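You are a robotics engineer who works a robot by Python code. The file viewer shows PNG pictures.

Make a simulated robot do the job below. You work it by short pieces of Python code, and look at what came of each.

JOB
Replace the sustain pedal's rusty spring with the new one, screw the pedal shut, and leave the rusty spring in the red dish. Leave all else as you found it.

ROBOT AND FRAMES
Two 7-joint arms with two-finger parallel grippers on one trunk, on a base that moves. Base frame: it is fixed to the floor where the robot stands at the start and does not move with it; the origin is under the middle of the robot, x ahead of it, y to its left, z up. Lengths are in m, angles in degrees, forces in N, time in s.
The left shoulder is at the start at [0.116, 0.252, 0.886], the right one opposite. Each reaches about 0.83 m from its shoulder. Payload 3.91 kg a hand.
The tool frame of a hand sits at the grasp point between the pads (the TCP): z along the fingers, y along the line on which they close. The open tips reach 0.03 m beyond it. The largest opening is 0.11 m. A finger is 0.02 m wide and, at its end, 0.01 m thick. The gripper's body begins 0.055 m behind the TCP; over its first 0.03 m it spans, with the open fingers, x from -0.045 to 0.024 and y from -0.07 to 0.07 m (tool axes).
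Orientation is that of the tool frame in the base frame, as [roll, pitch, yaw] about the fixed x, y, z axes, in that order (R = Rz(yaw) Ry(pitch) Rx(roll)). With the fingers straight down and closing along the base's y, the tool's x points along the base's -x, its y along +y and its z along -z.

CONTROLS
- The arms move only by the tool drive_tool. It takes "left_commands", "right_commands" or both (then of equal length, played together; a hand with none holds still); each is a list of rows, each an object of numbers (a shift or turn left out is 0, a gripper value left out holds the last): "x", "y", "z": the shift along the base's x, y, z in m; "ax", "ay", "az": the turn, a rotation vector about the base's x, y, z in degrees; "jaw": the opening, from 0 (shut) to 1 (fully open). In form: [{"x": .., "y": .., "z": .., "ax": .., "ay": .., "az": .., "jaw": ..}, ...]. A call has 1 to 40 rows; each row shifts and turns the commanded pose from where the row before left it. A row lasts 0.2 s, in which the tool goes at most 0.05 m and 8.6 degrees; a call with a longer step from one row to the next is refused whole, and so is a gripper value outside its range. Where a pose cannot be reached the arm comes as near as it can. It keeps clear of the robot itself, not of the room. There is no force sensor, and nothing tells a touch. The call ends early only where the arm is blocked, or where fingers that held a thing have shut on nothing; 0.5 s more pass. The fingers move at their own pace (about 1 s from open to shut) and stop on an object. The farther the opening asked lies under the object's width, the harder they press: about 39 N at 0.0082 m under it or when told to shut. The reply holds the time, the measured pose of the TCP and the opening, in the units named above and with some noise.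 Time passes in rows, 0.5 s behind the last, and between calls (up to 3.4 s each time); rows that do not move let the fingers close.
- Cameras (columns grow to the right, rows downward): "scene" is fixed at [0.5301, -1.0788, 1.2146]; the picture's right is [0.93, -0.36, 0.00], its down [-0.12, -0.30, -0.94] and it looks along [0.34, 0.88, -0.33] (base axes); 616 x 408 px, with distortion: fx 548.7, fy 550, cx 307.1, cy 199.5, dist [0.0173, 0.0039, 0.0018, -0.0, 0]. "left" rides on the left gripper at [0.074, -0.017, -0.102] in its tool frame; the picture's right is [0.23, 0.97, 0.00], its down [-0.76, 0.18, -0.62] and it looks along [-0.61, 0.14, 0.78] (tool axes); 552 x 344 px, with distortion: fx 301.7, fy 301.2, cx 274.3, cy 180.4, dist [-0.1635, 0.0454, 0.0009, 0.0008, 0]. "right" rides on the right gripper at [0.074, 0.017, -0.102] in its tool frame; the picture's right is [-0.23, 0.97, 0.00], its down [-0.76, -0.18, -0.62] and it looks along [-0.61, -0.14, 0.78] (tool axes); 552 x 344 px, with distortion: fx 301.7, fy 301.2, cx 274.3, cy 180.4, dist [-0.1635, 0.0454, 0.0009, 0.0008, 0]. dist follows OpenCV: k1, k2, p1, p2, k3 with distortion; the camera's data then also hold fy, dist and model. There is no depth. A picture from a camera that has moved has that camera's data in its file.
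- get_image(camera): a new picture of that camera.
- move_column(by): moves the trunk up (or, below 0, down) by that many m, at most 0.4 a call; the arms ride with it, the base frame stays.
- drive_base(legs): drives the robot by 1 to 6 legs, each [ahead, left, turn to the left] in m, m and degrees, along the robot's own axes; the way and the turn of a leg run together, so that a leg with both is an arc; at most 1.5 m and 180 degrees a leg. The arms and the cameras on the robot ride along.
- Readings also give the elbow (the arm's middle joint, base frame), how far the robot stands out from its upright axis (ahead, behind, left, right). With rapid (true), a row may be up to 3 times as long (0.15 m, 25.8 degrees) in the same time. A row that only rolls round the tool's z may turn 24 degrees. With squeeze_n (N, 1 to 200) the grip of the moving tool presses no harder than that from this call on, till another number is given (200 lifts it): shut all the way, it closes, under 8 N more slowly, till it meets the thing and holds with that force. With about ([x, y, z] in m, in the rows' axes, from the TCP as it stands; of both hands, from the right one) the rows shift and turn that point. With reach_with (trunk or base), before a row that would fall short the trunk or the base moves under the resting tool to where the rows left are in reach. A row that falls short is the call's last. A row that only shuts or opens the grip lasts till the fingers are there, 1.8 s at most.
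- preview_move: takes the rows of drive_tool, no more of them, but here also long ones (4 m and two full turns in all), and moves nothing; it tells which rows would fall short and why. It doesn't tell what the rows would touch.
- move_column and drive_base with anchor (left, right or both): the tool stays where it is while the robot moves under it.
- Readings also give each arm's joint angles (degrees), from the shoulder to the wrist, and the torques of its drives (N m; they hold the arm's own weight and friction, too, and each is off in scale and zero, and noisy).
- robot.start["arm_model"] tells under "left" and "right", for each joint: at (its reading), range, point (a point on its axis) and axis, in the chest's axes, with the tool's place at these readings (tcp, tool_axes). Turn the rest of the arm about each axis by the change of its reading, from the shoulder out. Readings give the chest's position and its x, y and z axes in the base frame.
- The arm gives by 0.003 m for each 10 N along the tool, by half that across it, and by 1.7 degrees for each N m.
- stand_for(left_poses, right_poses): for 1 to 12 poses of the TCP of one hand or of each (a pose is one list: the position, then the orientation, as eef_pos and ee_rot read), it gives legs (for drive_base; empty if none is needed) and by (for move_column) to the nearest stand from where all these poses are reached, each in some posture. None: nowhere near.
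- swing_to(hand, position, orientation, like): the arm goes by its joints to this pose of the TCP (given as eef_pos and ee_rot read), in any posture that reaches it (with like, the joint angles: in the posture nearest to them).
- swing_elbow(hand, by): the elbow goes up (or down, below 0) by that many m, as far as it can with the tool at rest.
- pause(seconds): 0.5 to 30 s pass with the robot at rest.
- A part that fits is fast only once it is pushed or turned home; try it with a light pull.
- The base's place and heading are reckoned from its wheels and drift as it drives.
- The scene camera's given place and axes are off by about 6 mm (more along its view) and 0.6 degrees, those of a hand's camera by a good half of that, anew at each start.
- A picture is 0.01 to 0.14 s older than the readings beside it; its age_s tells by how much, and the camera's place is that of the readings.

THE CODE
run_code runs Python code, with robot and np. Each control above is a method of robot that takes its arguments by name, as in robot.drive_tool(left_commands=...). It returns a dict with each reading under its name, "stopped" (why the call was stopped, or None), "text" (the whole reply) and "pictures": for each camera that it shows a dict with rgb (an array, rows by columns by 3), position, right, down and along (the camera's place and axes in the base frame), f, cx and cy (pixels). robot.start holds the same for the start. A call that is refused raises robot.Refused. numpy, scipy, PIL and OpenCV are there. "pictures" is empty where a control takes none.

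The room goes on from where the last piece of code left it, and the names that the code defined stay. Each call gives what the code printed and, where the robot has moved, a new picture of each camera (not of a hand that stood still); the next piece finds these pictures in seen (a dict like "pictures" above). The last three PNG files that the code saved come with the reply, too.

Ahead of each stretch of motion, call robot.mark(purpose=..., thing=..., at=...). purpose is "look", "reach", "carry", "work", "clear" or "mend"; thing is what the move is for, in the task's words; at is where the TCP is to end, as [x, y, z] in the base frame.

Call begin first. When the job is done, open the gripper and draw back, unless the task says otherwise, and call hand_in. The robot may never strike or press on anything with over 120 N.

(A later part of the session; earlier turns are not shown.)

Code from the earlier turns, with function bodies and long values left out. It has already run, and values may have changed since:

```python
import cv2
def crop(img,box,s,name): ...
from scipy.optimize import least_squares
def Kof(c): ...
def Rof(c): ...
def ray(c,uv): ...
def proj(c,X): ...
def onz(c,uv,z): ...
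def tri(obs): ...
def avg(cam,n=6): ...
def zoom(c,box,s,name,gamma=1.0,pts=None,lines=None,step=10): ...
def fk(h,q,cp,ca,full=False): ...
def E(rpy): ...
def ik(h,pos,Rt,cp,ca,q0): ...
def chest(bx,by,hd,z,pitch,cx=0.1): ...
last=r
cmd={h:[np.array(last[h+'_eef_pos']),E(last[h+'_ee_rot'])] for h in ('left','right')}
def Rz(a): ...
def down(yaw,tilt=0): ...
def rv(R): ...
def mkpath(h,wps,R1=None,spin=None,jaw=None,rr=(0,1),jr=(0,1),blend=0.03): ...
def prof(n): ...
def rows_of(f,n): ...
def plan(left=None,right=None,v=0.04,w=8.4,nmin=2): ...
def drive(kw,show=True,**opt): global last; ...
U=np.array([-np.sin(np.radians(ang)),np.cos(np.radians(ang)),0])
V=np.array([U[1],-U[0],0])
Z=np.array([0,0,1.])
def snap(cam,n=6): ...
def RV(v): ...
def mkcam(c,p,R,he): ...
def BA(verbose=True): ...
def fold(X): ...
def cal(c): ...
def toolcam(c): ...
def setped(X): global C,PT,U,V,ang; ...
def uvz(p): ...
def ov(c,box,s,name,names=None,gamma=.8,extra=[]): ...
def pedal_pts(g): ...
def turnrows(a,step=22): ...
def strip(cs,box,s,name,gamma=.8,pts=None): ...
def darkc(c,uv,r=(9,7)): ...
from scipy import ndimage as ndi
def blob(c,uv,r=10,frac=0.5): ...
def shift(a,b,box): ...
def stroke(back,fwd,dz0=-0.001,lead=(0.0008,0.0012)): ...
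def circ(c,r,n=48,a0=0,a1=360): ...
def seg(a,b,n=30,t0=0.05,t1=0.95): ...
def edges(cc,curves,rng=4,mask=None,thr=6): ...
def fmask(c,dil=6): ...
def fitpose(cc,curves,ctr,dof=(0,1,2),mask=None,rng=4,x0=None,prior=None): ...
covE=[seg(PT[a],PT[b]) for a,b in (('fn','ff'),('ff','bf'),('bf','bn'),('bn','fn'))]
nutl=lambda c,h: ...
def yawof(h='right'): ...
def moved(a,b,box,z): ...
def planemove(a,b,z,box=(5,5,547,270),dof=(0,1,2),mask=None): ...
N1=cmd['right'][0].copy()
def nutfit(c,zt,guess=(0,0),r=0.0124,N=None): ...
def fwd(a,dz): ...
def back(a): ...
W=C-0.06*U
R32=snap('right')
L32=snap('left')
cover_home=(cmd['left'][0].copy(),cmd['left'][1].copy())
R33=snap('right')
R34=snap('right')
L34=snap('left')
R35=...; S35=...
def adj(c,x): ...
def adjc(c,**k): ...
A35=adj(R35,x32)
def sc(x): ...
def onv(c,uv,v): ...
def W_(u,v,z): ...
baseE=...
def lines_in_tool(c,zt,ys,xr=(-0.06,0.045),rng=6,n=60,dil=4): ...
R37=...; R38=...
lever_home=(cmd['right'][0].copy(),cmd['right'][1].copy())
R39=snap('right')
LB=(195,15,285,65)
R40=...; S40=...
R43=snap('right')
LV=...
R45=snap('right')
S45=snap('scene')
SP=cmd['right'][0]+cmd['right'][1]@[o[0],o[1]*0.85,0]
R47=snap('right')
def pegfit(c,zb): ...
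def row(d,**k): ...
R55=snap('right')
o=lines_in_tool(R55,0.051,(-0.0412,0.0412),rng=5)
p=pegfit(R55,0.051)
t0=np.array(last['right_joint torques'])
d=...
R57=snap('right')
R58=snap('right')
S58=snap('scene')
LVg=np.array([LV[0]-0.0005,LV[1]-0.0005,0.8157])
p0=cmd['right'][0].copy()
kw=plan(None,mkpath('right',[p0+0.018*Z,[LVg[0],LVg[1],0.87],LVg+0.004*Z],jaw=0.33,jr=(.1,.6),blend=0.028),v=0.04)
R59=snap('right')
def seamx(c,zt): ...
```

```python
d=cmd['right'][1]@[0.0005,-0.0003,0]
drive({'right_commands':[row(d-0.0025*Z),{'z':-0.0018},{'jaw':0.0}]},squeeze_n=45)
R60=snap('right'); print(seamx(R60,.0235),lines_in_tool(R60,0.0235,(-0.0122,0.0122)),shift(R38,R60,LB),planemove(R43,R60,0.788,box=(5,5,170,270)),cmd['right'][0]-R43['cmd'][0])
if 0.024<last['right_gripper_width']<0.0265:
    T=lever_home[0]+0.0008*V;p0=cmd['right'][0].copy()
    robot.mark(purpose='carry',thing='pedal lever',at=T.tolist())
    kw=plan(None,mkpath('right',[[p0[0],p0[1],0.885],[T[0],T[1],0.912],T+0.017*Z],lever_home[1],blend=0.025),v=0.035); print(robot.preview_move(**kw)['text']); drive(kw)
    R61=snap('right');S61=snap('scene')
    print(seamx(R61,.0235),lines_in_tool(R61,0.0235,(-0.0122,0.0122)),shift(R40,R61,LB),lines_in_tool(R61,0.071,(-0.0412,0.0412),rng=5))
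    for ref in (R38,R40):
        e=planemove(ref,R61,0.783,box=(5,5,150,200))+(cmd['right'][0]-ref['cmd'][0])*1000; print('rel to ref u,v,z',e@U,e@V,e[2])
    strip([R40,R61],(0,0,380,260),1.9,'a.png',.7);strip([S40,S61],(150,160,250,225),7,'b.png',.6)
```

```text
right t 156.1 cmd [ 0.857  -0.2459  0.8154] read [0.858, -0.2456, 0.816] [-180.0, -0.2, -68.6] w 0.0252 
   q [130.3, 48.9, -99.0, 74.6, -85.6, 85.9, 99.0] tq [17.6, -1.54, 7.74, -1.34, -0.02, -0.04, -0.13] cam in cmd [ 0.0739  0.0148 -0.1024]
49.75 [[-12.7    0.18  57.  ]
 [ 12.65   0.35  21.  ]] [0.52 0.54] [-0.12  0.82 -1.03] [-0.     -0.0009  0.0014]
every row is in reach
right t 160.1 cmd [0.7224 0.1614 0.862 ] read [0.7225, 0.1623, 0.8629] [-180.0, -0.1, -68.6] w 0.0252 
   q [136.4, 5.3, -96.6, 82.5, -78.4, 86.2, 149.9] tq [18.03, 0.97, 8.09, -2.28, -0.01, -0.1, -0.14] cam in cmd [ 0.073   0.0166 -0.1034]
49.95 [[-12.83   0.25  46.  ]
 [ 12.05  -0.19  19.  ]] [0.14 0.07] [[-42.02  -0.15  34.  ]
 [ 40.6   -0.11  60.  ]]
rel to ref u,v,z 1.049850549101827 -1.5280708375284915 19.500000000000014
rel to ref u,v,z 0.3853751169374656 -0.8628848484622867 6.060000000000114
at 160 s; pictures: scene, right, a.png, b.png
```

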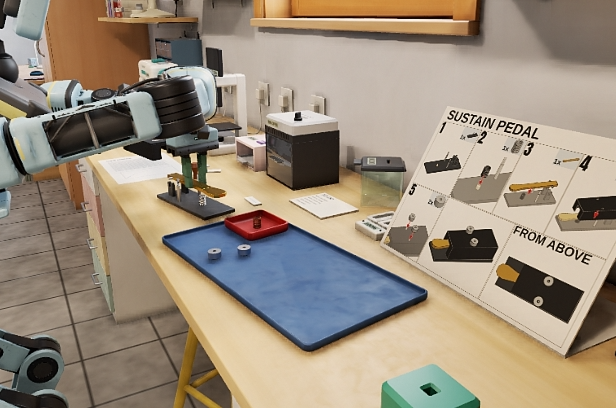

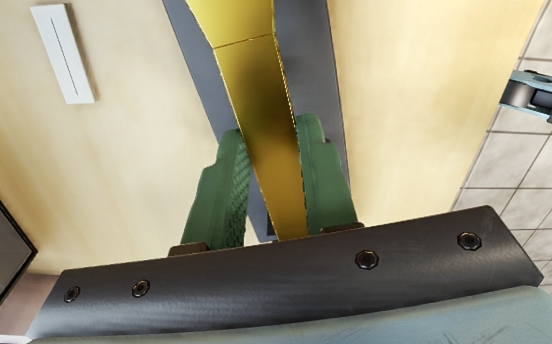

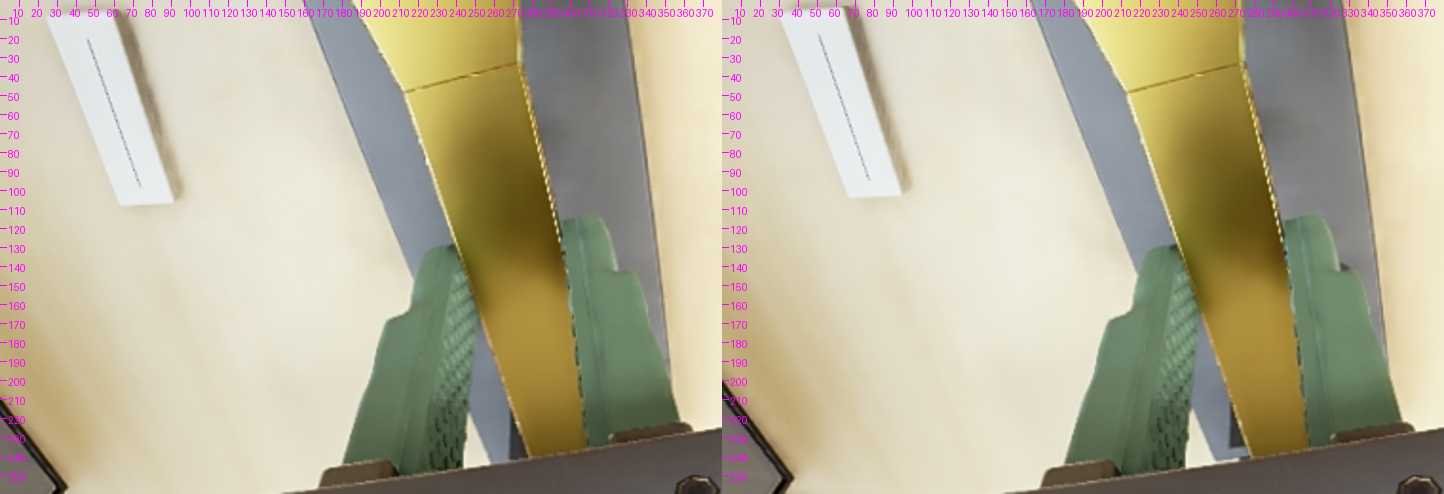

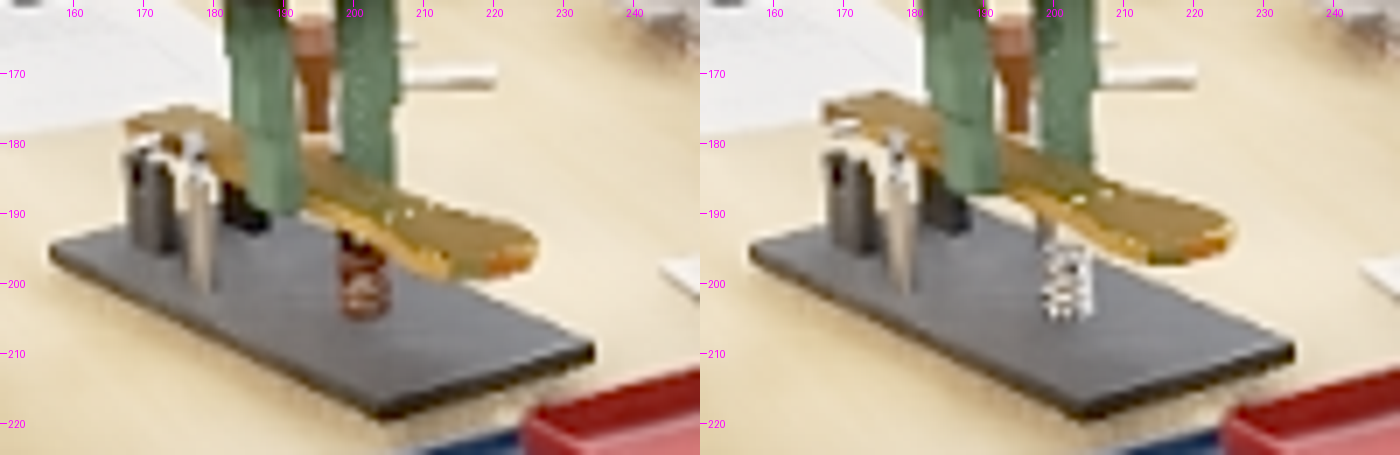

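```python
def hpf(c): 
    g=np.log(c['rgb'].mean(2)+10).astype(np.float32); return (cv2.GaussianBlur(g,(0,0),1.2)-cv2.GaussianBlur(g,(0,0),4)).astype(float)
def align(a,b,regions,dof=(0,1,2)):
    """true move of the hand from a to b in pedal axes (mm), regions: [(mask,z)] in a"""
    ca,cb=cal(a),cal(b);A,B=hpf(a),hpf(b);Ps=[];Is=[]
    for m,z in regions:
        yy,xx=np.nonzero(m&(np.hypot(*np.gradient(A))>0.006))
        n=cv2.undistortPointsIter(np.c_[xx,yy].astype(float)[:,None],Kof(ca),np.array(ca['dist']),None,None,(3,30,1e-8))[:,0]
        d=np.c_[n,np.ones(len(n))]@Rof(ca); Ps.append(ca['position']+d*((z-ca['position'][2])/d[:,2])[:,None]); Is.append(A[yy,xx])
    P=np.vstack(Ps);I=np.concatenate(Is);ctr=b['cmd'][0]
    uv=proj(cb,P); ok=(uv[:,0]>6)&(uv[:,0]<545)&(uv[:,1]>6)&(uv[:,1]<330); P,I,uv=P[ok],I[ok],uv[ok]
    ok=~fmask(b,12)[uv[:,1].astype(int),uv[:,0].astype(int)];P,I=P[ok],I[ok]
    def f(y):
        x=np.zeros(6);x[list(dof)]=y; uv=proj(cb,(P-ctr-x[:3]/1000)@RV(x[3:])+ctr); return ndi.map_coordinates(B,[uv[:,1],uv[:,0]],order=1,mode='nearest')-I
    s=least_squares(f,np.zeros(len(dof))+1e-3,loss='soft_l1',f_scale=0.02); x=np.zeros(6);x[list(dof)]=s.x
    e=x[:3]+(b['cmd'][0]-a['cmd'][0])*1000; return np.r_[e@U,e@V,e[2],x[3:]+rv(b['cmd'][1]@a['cmd'][1].T)].round(2)
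def band(c,curves,w=9):
    m=np.zeros((344,552),np.uint8)
    for e in curves:
        Y=(e-cal(c)['position'])@Rof(cal(c)).T; e=e[(Y[:,2]>0.02)&(np.hypot(Y[:,0],Y[:,1])<1.3*Y[:,2])]
        if len(e)>1: cv2.polylines(m,[proj(cal(c),e).round().astype(np.int32)],False,1,w*2)
    return (m>0)&~fmask(c,12)
def boxm(x0,y0,x1,y1): m=np.zeros((344,552),bool);m[y0:y1,x0:x1]=True;return m
def levpos(c): return [align(ref,c,[(boxm(6,6,110,135),0.7835),(band(ref,baseE[:2],7),0.7907)],dof=(0,1,2,5)) for ref in (R38,R40)]
print(levpos(R39),levpos(R40),levpos(R61))
e=levpos(R61)[0]
d=-(e[0]*U+e[1]*V)/1000*0.8
drive({'right_commands':[row(d-0.002*Z,az=float(-e[5]*0.7)),{'z':-0.002}]})
R62=snap('right'); print(levpos(R62),lines_in_tool(R62,0.067,(-0.0412,0.0412),rng=5))
```

```text
[array([ 0.15, -0.06,  2.84,  0.  ,  0.  , -0.01]), array([ -0.48,   0.33, -10.25,   0.  ,   0.  ,   0.  ])] [array([ 0.69, -0.38, 13.09,  0.  ,  0.  , -0.04]), array([ 0.,  0., -0.,  0.,  0., -0.])] [array([ 1.08, -1.  , 18.75,  0.  ,  0.  , -0.05]), array([ 0.4 , -0.61,  5.71,  0.  ,  0.  , -0.04])]
right t 160.8 cmd [0.7234 0.1609 0.858 ] read [0.7234, 0.1615, 0.8592] [-180.0, -0.1, -68.6] w 0.0252 
   q [136.0, 5.3, -96.8, 82.3, -78.8, 85.9, 149.7] tq [17.84, 0.87, 8.06, -2.08, 0.0, -0.11, -0.09] cam in cmd [ 0.0746  0.0156 -0.103 ]
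[array([-0.25,  0.29, 14.38, -0.  , -0.  , -0.03]), array([-0.85,  0.68,  1.34, -0.  , -0.  ,  0.01])] [[-40.87  -0.12  34.  ]
 [ 41.89  -0.13  60.  ]]
at 161 s; pictures: scene, right
```

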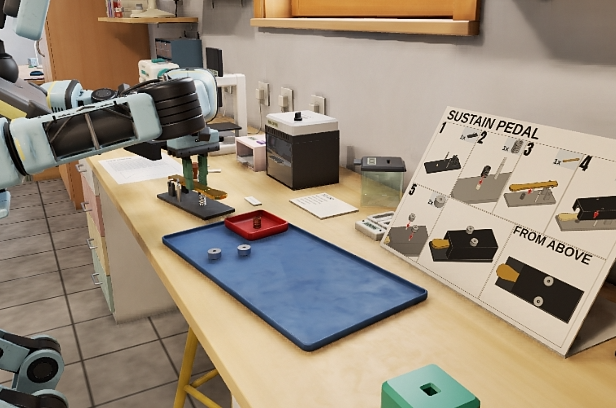

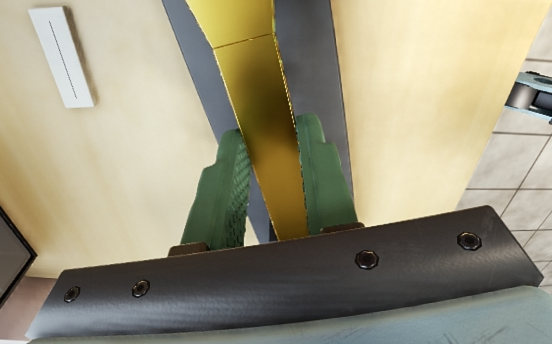

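```python
t0=np.array(last['right_joint torques'])
drive({'right_commands':[row(0.0003*U-0.0003*V-0.002*Z),{'z':-0.0025},{'z':-0.0025},{'z':-0.002}]})
R63=snap('right'); e=levpos(R63)[0]; s=shift(R62,R63,LB); print(e,s,np.array(last['right_joint torques'])-t0)
if np.abs(s).max()<0.4 and e[2]<6.2:
    d=-(e[0]*U+e[1]*V)/1000*0.6; dz=(e[2]+1.2)/1000
    drive({'right_commands':[row(d-dz*0.35*Z),{'z':-dz*0.35},{'z':-dz*0.2},{'z':-dz*0.1}]})
    R64=snap('right');S64=snap('scene'); print(levpos(R64)[0],shift(R38,R64,LB),np.array(last['right_joint torques'])-t0)
    strip([R38,R64],(140,0,380,260),3,'a.png',.7);strip([S35,S64],(150,160,250,225),7,'b.png',.6)
```

```text
right t 161.9 cmd [0.723  0.1611 0.849 ] read [0.7251, 0.1625, 0.8489] [-180.0, -0.1, -68.6] w 0.0252 
   q [135.2, 5.3, -97.4, 82.5, -79.5, 85.1, 149.9] tq [18.37, -0.14, 8.81, -1.95, 0.02, -0.09, -0.12] cam in cmd [ 0.0742  0.015  -0.1032]
[ 0.23  0.1   4.86 -0.   -0.   -0.05] [-0.04  0.06] [ 0.53 -1.01  0.75  0.13  0.02  0.02 -0.03]
right t 162.8 cmd [0.723  0.1609 0.8429] read [0.725, 0.1624, 0.8437] [-180.0, -0.1, -68.6] w 0.0252 
   q [134.7, 5.2, -97.6, 82.5, -79.9, 84.7, 149.9] tq [16.6, -0.06, 7.55, -2.41, 0.01, -0.25, -0.21] cam in cmd [ 0.0729  0.0157 -0.104 ]
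[ 0.2   0.25  0.22 -0.   -0.   -0.01] [0.1  0.04] [-1.24 -0.93 -0.51 -0.33  0.01 -0.14 -0.12]
at 163 s; pictures: scene, right, a.png, b.png
```

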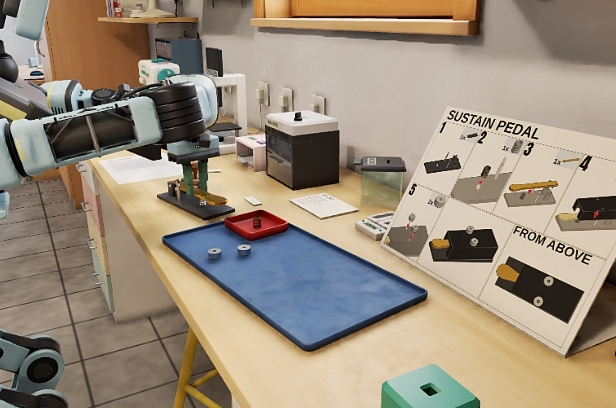

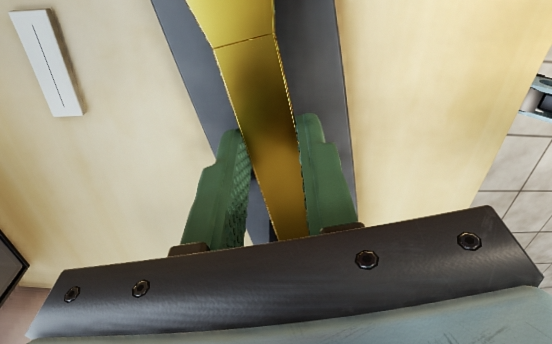

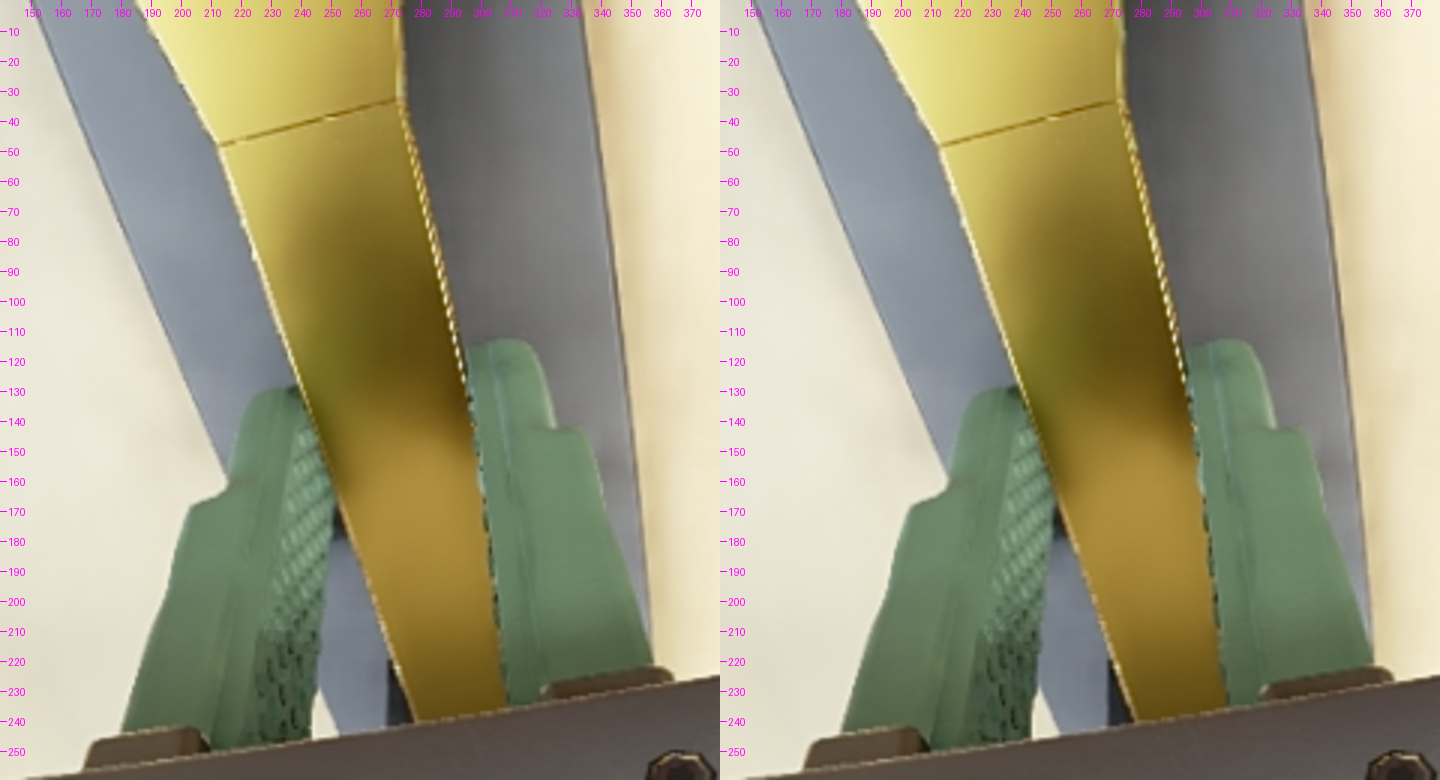

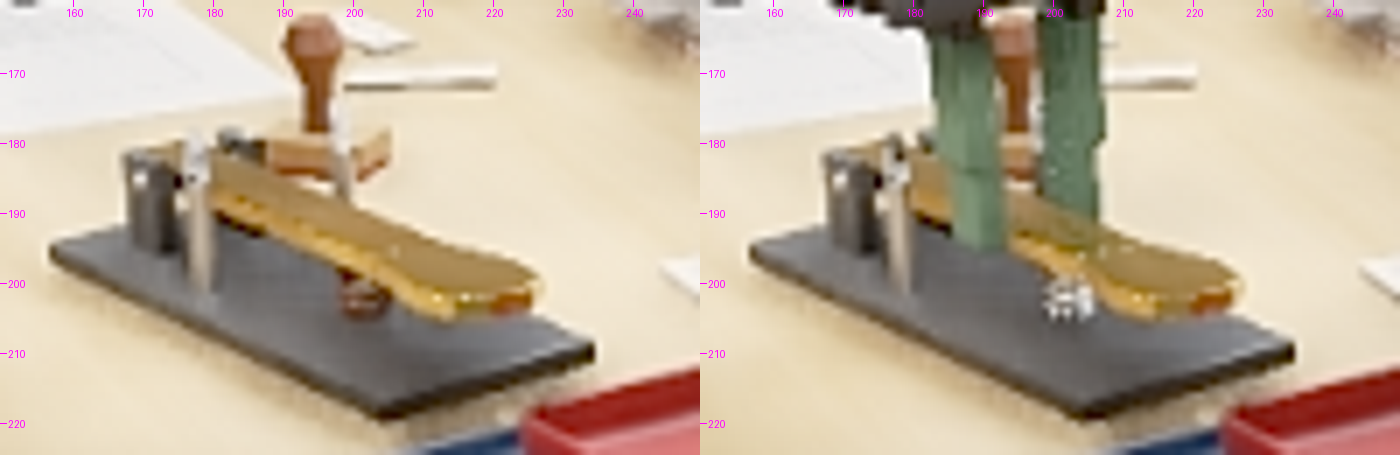

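```python
robot.mark(purpose='clear',thing='pedal lever',at=W.tolist())
drive({'right_commands':[{'jaw':0.33}]})
R65=snap('right');print(shift(R37,R65,LB),levpos(R65)[0])
p0=cmd['right'][0].copy()
kw=plan(None,mkpath('right',[p0+0.05*Z,W],R35['cmd'][1],jaw=0.62,jr=(.4,1)),v=0.03);drive(kw)
R66=snap('right');L66=snap('left');S66=snap('scene')
strip([R35,R66],(245,110,340,205),7,'a.png',.7);strip([S35,S66],(150,160,250,225),7,'b.png',.6)
print(shift(L34,L66,(230,2,256,18)),shift(L34,L66,(326,24,352,44)),blob(L34,(339,34)),blob(L66,(339,34)))
```

```text
right t 163.4 cmd [0.723  0.1609 0.8429] read [0.7242, 0.1622, 0.842] [-180.0, -0.1, -68.6] w 0.0361 
   q [134.6, 5.2, -97.8, 82.5, -80.0, 84.6, 150.0] tq [17.74, 0.41, 7.68, -1.72, 0.01, 0.0, -0.15] cam in cmd [ 0.0744  0.0149 -0.1019]
[-0.26  1.5 ] [ 0.18  0.32 -2.24 -0.   -0.    0.04]
right t 165.2 cmd [0.732 0.139 0.965] read [0.7335, 0.1411, 0.9642] [-179.9, -0.1, -69.0] w 0.0678 
   q [144.2, 7.4, -90.4, 78.1, -72.2, 95.7, 145.6] tq [17.73, 0.98, 7.54, -2.48, 0.06, -0.01, -0.14] cam in cmd [ 0.0742  0.0144 -0.1028]
[-0.1  -0.02] [-0.23  0.05] [339.2613  33.8958  47.92  ] [338.978  33.926  46.28 ]
at 165 s; pictures: scene, right, a.png, b.png
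```

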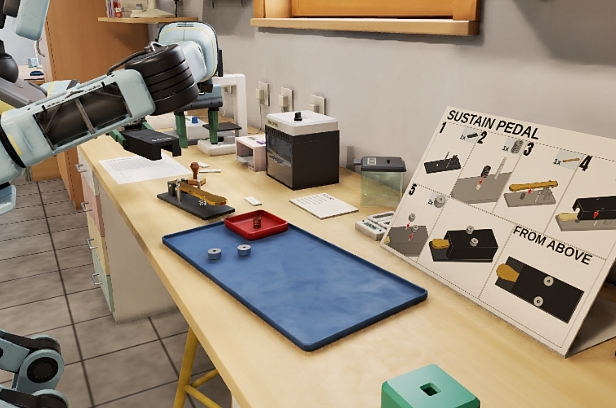

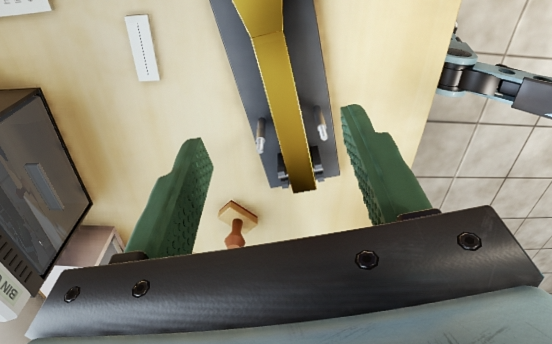

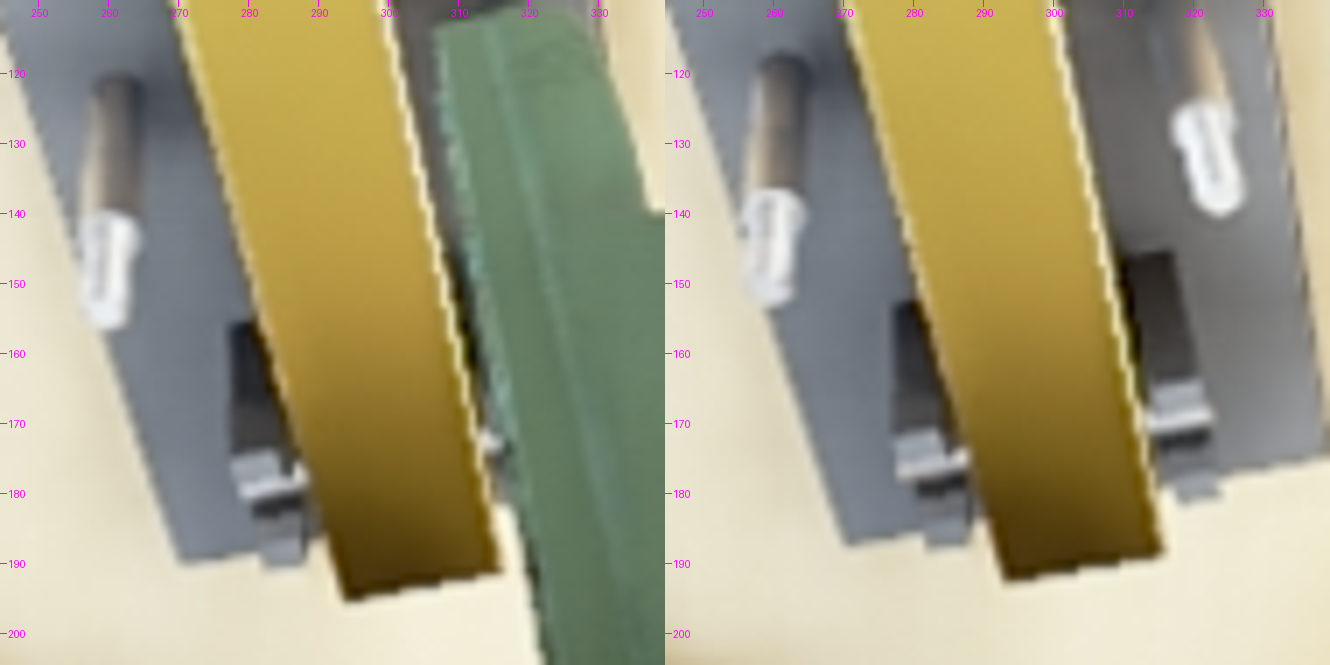

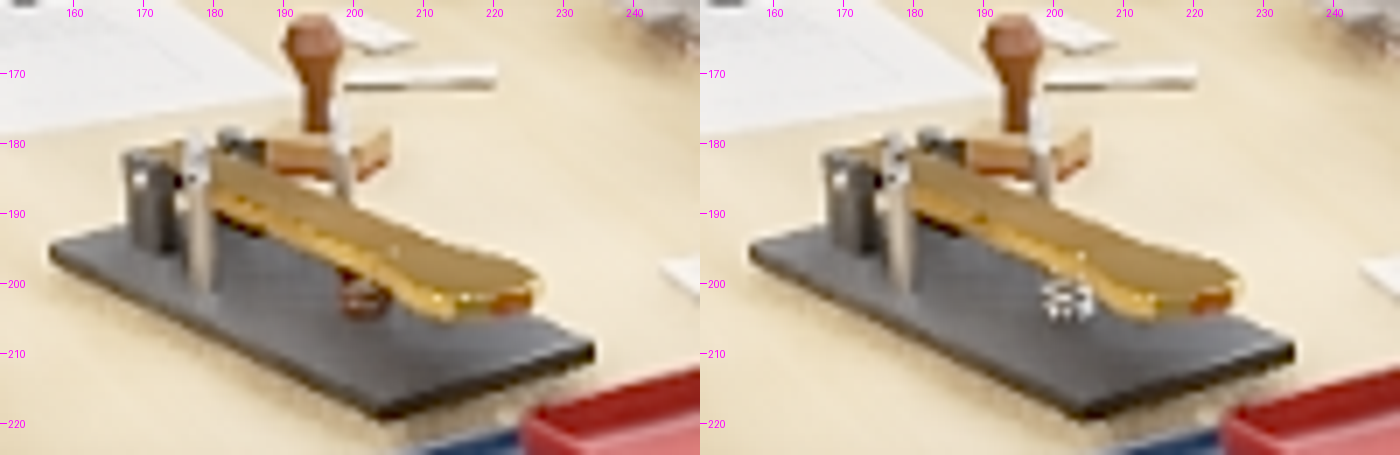

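```python
robot.mark(purpose='carry',thing='pedal cover',at=cover_home[0].tolist())
kw=plan(mkpath('left',[cover_home[0]+0.085*Z,cover_home[0]+0.036*Z],cover_home[1],blend=0.016),None,v=0.022); print(robot.preview_move(**kw)['text']); drive(kw)
R67=snap('right');L67=snap('left')
# register the right camera on the base, as it stands now, against its view when the cover came off
reg=align(R35,R66,[(boxm(115,8,170,95),0.7835),(band(R35,baseE[:3],5)&~band(R35,[seg(W_(0,28,-44),W_(0,28,14),10,0,1),seg(W_(40,18,-14),W_(80,5,-14),10,0,1)],9),0.7907)],dof=(0,1,2,5)); print(reg)
def moved_cam(c0,reg):
    cc=dict(c0); d=(reg[0]*U+reg[1]*V+reg[2]*Z)/1000; R=RV(reg[3:]); ctr=c0['cmd'][0]
    cc['position']=R@(c0['position']-ctr)+ctr+d
    for k in('right','down','along'): cc[k]=R@c0[k]
    return cc
A66=moved_cam(A35,reg)
def covpose(A,c,h):
    cc=dict(A);cc['rgb']=c['rgb']; x=fitpose(cc,covE,C,mask=fmask(c),dof=range(6),rng=5,x0=[0,0,h,0,0,0])[0]
    return np.r_[x[:3]@U,x[:3]@V,x[2],x[3:]@U,x[3:]@V,x[5]].round(2)
print(covpose(A35,R32,0),covpose(A35,R33,4),covpose(A35,R34,18),covpose(A66,R67,36))
tipuv=[(259.3,150.6),(323.8,137.6)]
print('studs',[uvz(onz(A66,uv,C[2]+0.0135)) for uv in tipuv])
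def holes(c,h):
    uv=proj(A66,[W_(0,28,h),W_(0,-28,h)]); b=[blob(c,u,8)[:2] for u in uv]; return [uvz(onz(A66,u,C[2]+h/1000)) for u in b]
print('holes',holes(R67,covpose(A66,R67,36)[2]))
strip([R66,R67],(240,120,345,190),6.5,'a.png',.7,pts=[tipuv,None])
```

```text
every row is in reach
left t 168.0 cmd [0.6778 0.2795 0.8585] read [0.6784, 0.2812, 0.8594] [-179.4, -70.2, -69.4] w 0.0794 
   q [-51.5, 111.3, 70.1, 121.4, 155.0, -19.8, 100.6] tq [13.08, 0.61, 8.25, 0.66, 0.23, 0.28, 0.07] cam in cmd [ 0.0754 -0.0185 -0.1038]
[2.68 0.86 1.82 0.   0.   0.11]
[-0.01 -0.    0.02  0.02 -0.    0.  ] [ 0.05  0.43  3.49  0.4   0.19 -0.09] [-0.24  0.5  17.65 -0.05  0.12 -0.17] [ 0.68  1.76 36.79  0.39  0.24 -0.11]
studs [array([-0.3, 28.8, 13.5]), array([ -0.1, -26.4,  13.5])]
holes [array([ 0.4, 30.5, 36.8]), array([  2.1, -26.1,  36.8])]
at 168 s; pictures: scene, left, a.png
```

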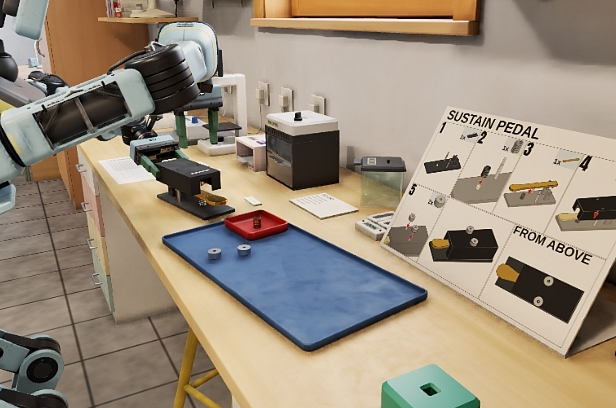

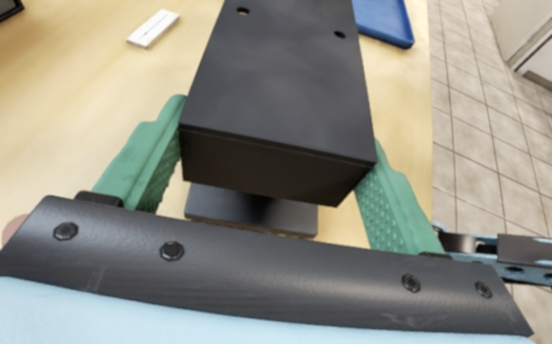

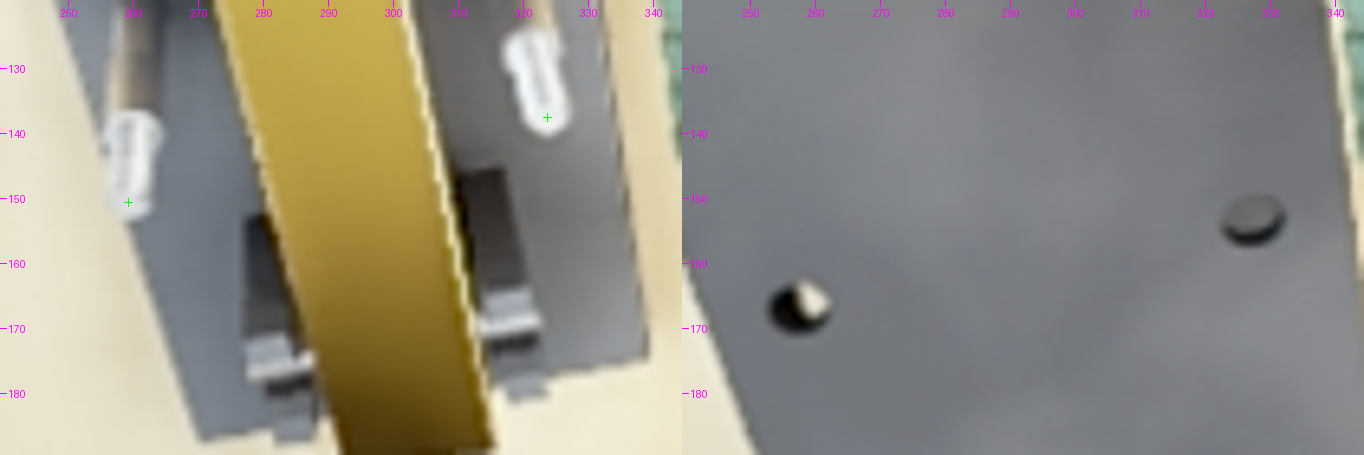

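```python
print([uvz(onz(A66,u,C[2]+0.0368)) for u in ((257.5,166.8),(327.2,153.3))])
drive({'left_commands':[row(-0.0007*U-0.0007*V-0.002*Z),{'z':-0.004},{'z':-0.005},{'z':-0.004},{'z':-0.003}]})
R68=snap('right');L68=snap('left'); print(covpose(A66,R68,18.5))
print(shift(L34,L68,(172,186,200,215)),shift(L34,L68,(305,210,340,235)))
strip([R34,R66,R68],(245,125,335,170),5.2,'a.png',.7,pts=[None,tipuv,None]);strip([L34,L68],(160,0,400,240),2.8,'b.png',.6)
zoom(R68,(245,125,335,170),14,'c.png',.7)
```

```text
[array([-0.4, 29.4, 36.8]), array([ -0. , -25.8,  36.8])]
left t 169.3 cmd [0.6774 0.2786 0.8405] read [0.6758, 0.2796, 0.8402] [-179.5, -70.1, -69.2] w 0.0794 
   q [-55.6, 111.8, 71.3, 120.7, 156.3, -19.0, 96.8] tq [12.35, -0.61, 8.35, 0.74, 0.31, 0.24, 0.01] cam in cmd [ 0.0751 -0.0176 -0.1035]
[-0.26 -0.15 17.74  0.22  0.01 -0.17]
[-2.15 -0.16] [-1.15 -0.07]
at 169 s; pictures: scene, left, a.png, b.png, c.png
```

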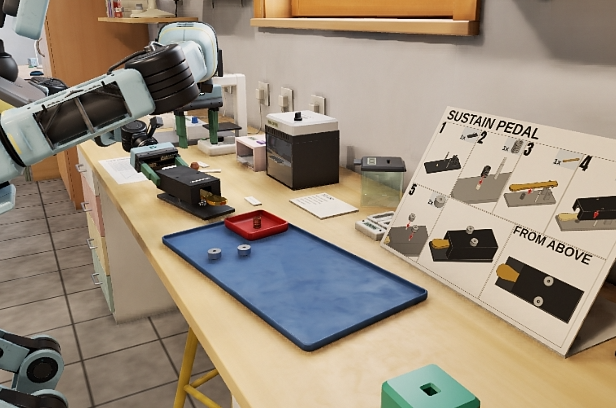

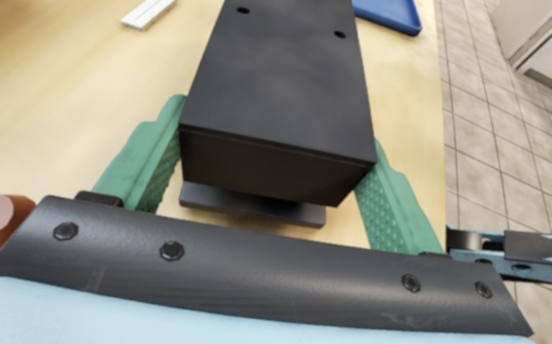

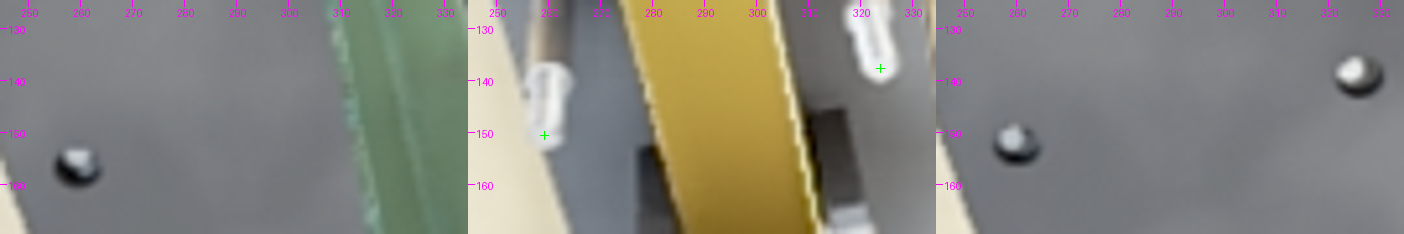

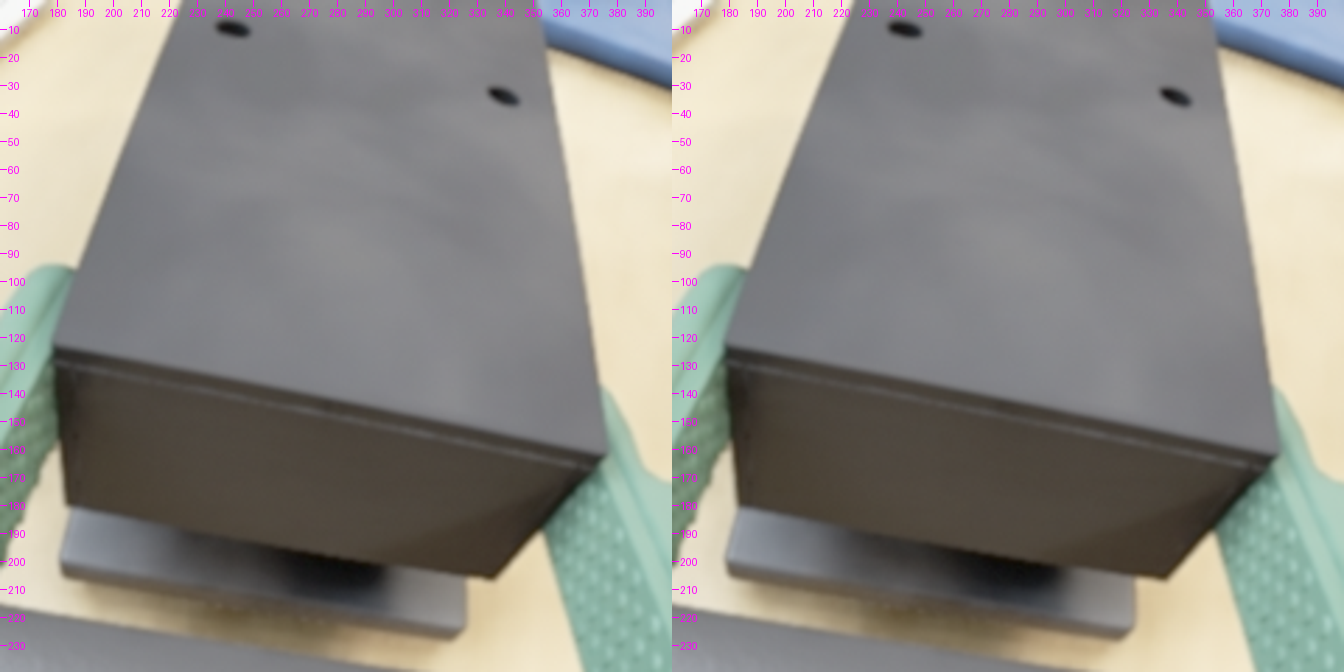

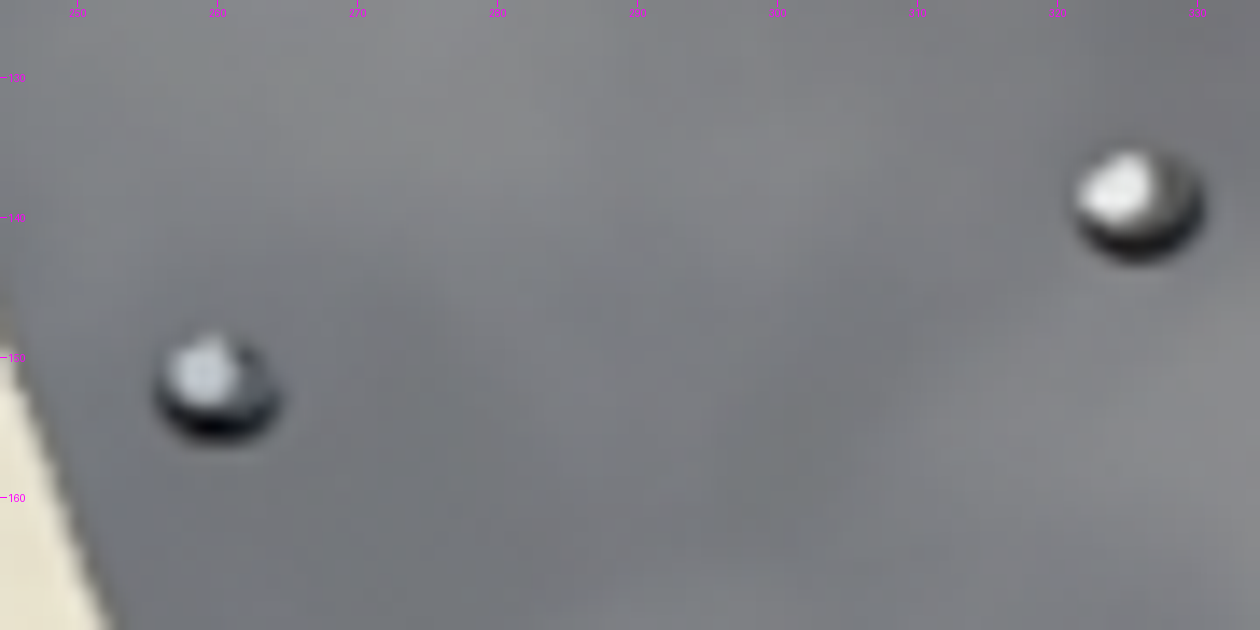

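```python
drive({'left_commands':[row(0.0005*U+0.0006*V-0.0005*Z,az=0.08),{'z':-0.0015},{'z':-0.002},{'z':-0.002},{'z':-0.002}]})
R69=snap('right');L69=snap('left'); e=covpose(A66,R69,10.); print(e,shift(L68,L69,(165,100,215,170)))
if abs(e[2]-9.9)<1.0 and np.abs(e[3:5]).max()<0.8:
    drive({'left_commands':[{'z':-0.002},{'z':-0.003},{'z':-0.003},{'z':-0.002},{'z':-0.0012}]})
    R70=snap('right');L70=snap('left'); print(covpose(A66,R70,0.))
    print(shift(L32,L70,(172,175,200,200)),shift(L32,L70,(315,200,345,225)),shift(L32,L70,(328,5,358,44)))
    strip([L32,L70],(160,0,400,240),2.8,'b.png',.6);zoom(R70,(200,0,350,170),7,'a.png',.7)
```

```text
left t 170.8 cmd [0.6778 0.2792 0.8325] read [0.6785, 0.2791, 0.8333] [-179.5, -70.1, -69.2] w 0.0794 
   q [-57.4, 112.1, 72.1, 120.0, 156.9, -19.0, 95.1] tq [13.13, -0.47, 8.24, 0.22, 0.3, 0.14, 0.05] cam in cmd [ 0.0762 -0.0181 -0.1034]
[ 0.15  0.82 10.29  0.4   0.04 -0.15] [0.01 0.04]
left t 172.2 cmd [0.6778 0.2792 0.8213] read [0.6776, 0.2797, 0.8218] [-179.5, -70.2, -69.1] w 0.0794 
   q [-60.1, 112.3, 73.3, 119.4, 157.9, -18.8, 92.7] tq [11.67, -1.22, 6.42, 0.77, 0.0, -0.06, 0.02] cam in cmd [ 0.0764 -0.0179 -0.1028]
[ 0.02  0.75  0.83  0.31 -0.19 -0.12]
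[-0.29  0.32] [-0.23  0.39] [-0.03  0.26]
at 172 s; pictures: scene, left, b.png, a.png
```

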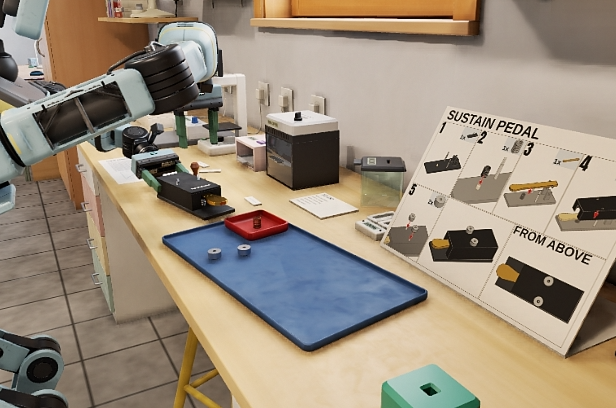

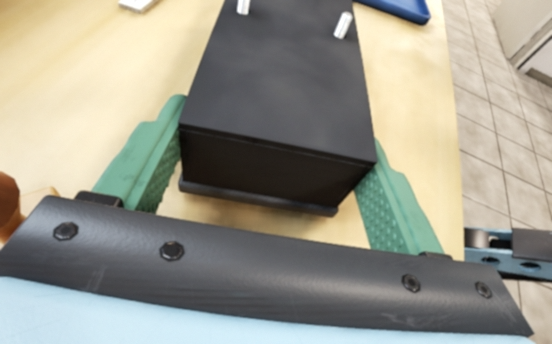

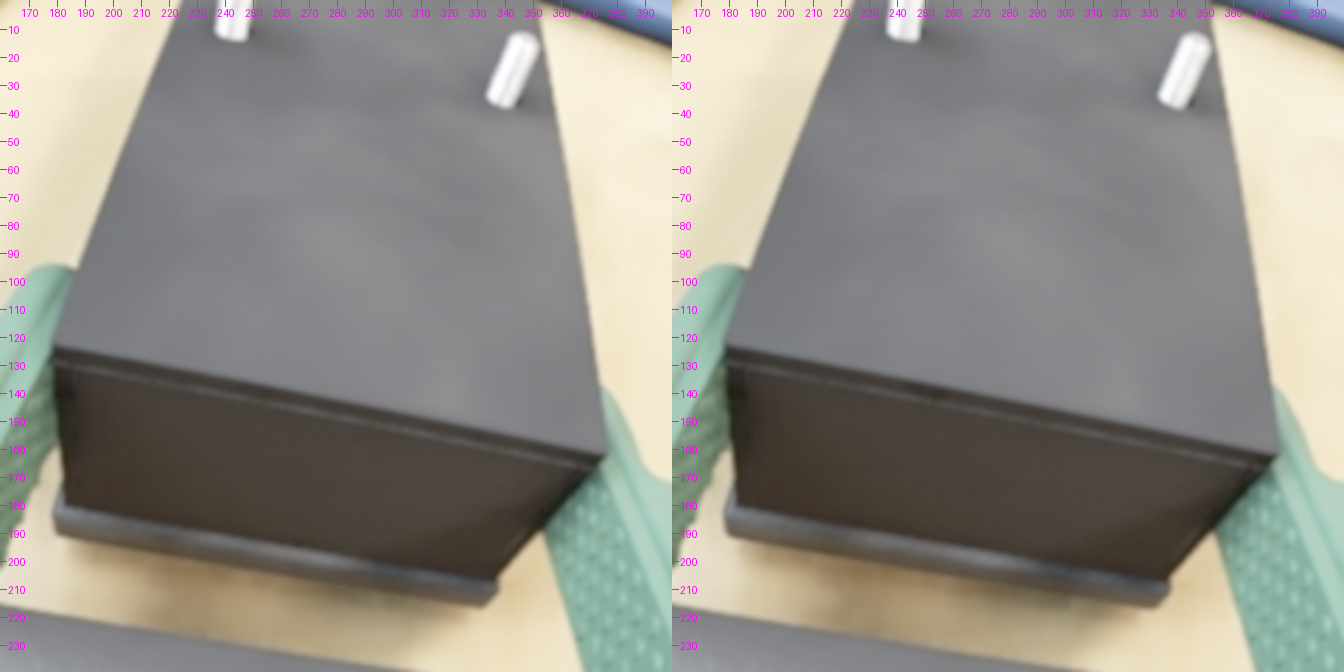

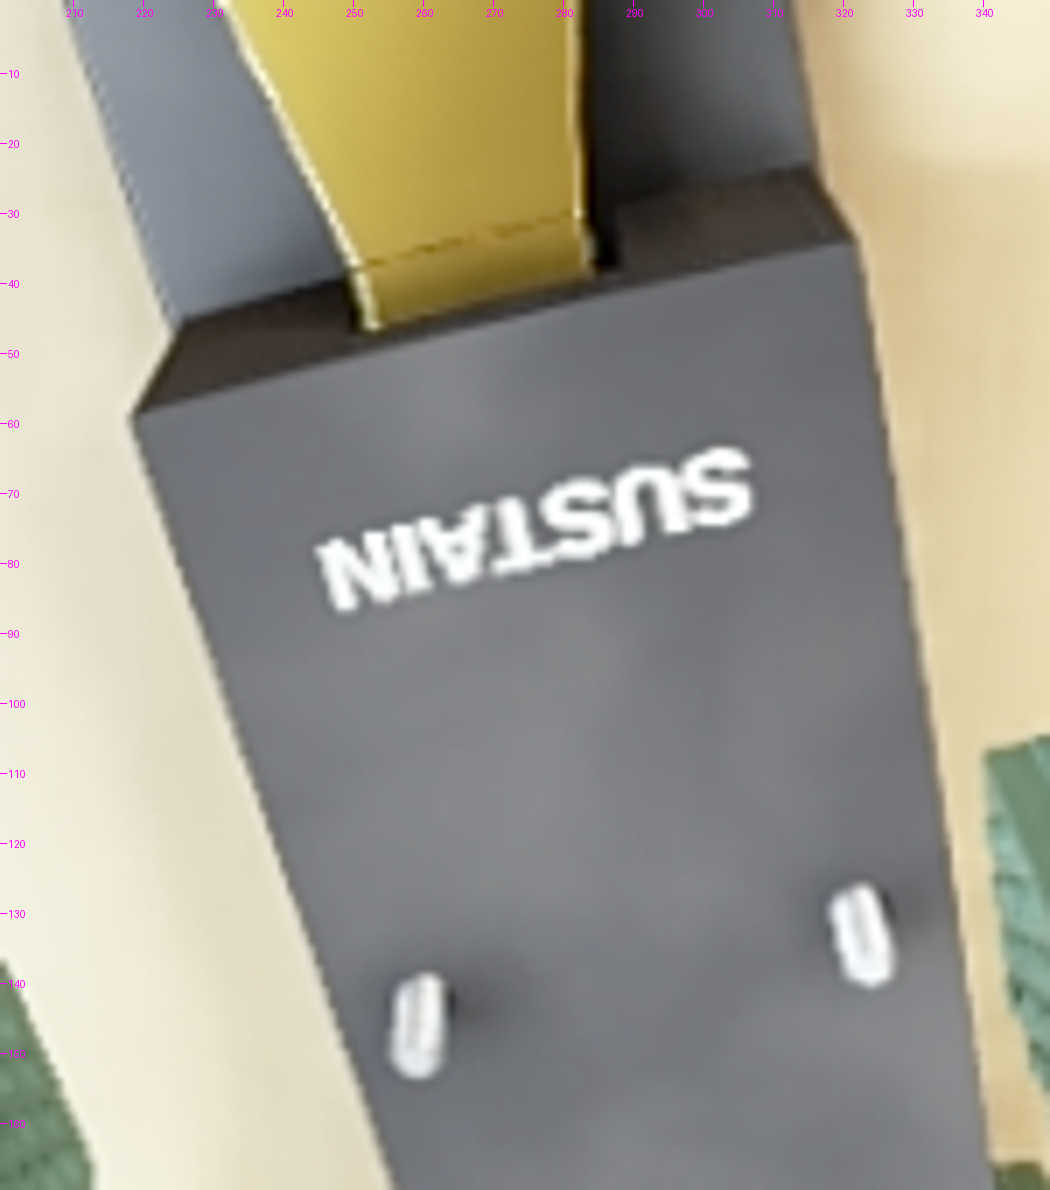

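```python
T=N1+down(111)@[0,0.0007,0]
robot.mark(purpose='reach',thing='first thumb nut',at=T.tolist())
kw=plan(None,mkpath('right',[[T[0],T[1],0.89],T+0.016*Z],down(111),spin=180,jaw=0.33,rr=(0,.95),jr=(0,.6),blend=0.04),v=0.04); print(robot.preview_move(**kw)['text']); drive(kw)
R71=snap('right'); o=nutfit(R71,0.0335,N=14); print(o)
if np.hypot(o[0],o[1])<3 and 12<o[2]<12.8:
    d=cmd['right'][1]@[o[0]/1000,o[1]/1000,0]*0.8
    drive({'right_commands':[row(d-0.003*Z),{'z':-0.005},{'z':-0.005},{'z':-0.003}]})
    R72=snap('right'); print(nutfit(R72,0.0175,N=14))
```

```text
every row is in reach
right t 177.8 cmd [ 0.7007 -0.1497  0.8335] read [0.7022, -0.1487, 0.8336] [180.0, -0.1, 110.7] w 0.0379 
   q [123.5, 58.3, -85.4, 117.6, -89.3, 93.0, -46.3] tq [12.78, -0.42, 7.96, -0.89, 0.1, -0.06, -0.21] cam in cmd [ 0.0735  0.0191 -0.1014]
[-1.77 -1.84 12.33 14.    0.09  3.6 ]
right t 179.0 cmd [ 0.6998 -0.1516  0.8175] read [0.7018, -0.1495, 0.8181] [179.8, -0.2, 110.6] w 0.0379 
   q [121.8, 58.5, -86.0, 117.9, -91.1, 91.4, -46.4] tq [12.9, -0.71, 7.84, -0.79, -0.03, -0.11, -0.17] cam in cmd [ 0.0745  0.0208 -0.102 ]
[-0.55 -0.6  12.31 14.    0.11  2.95]
at 179 s; pictures: scene, right
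```

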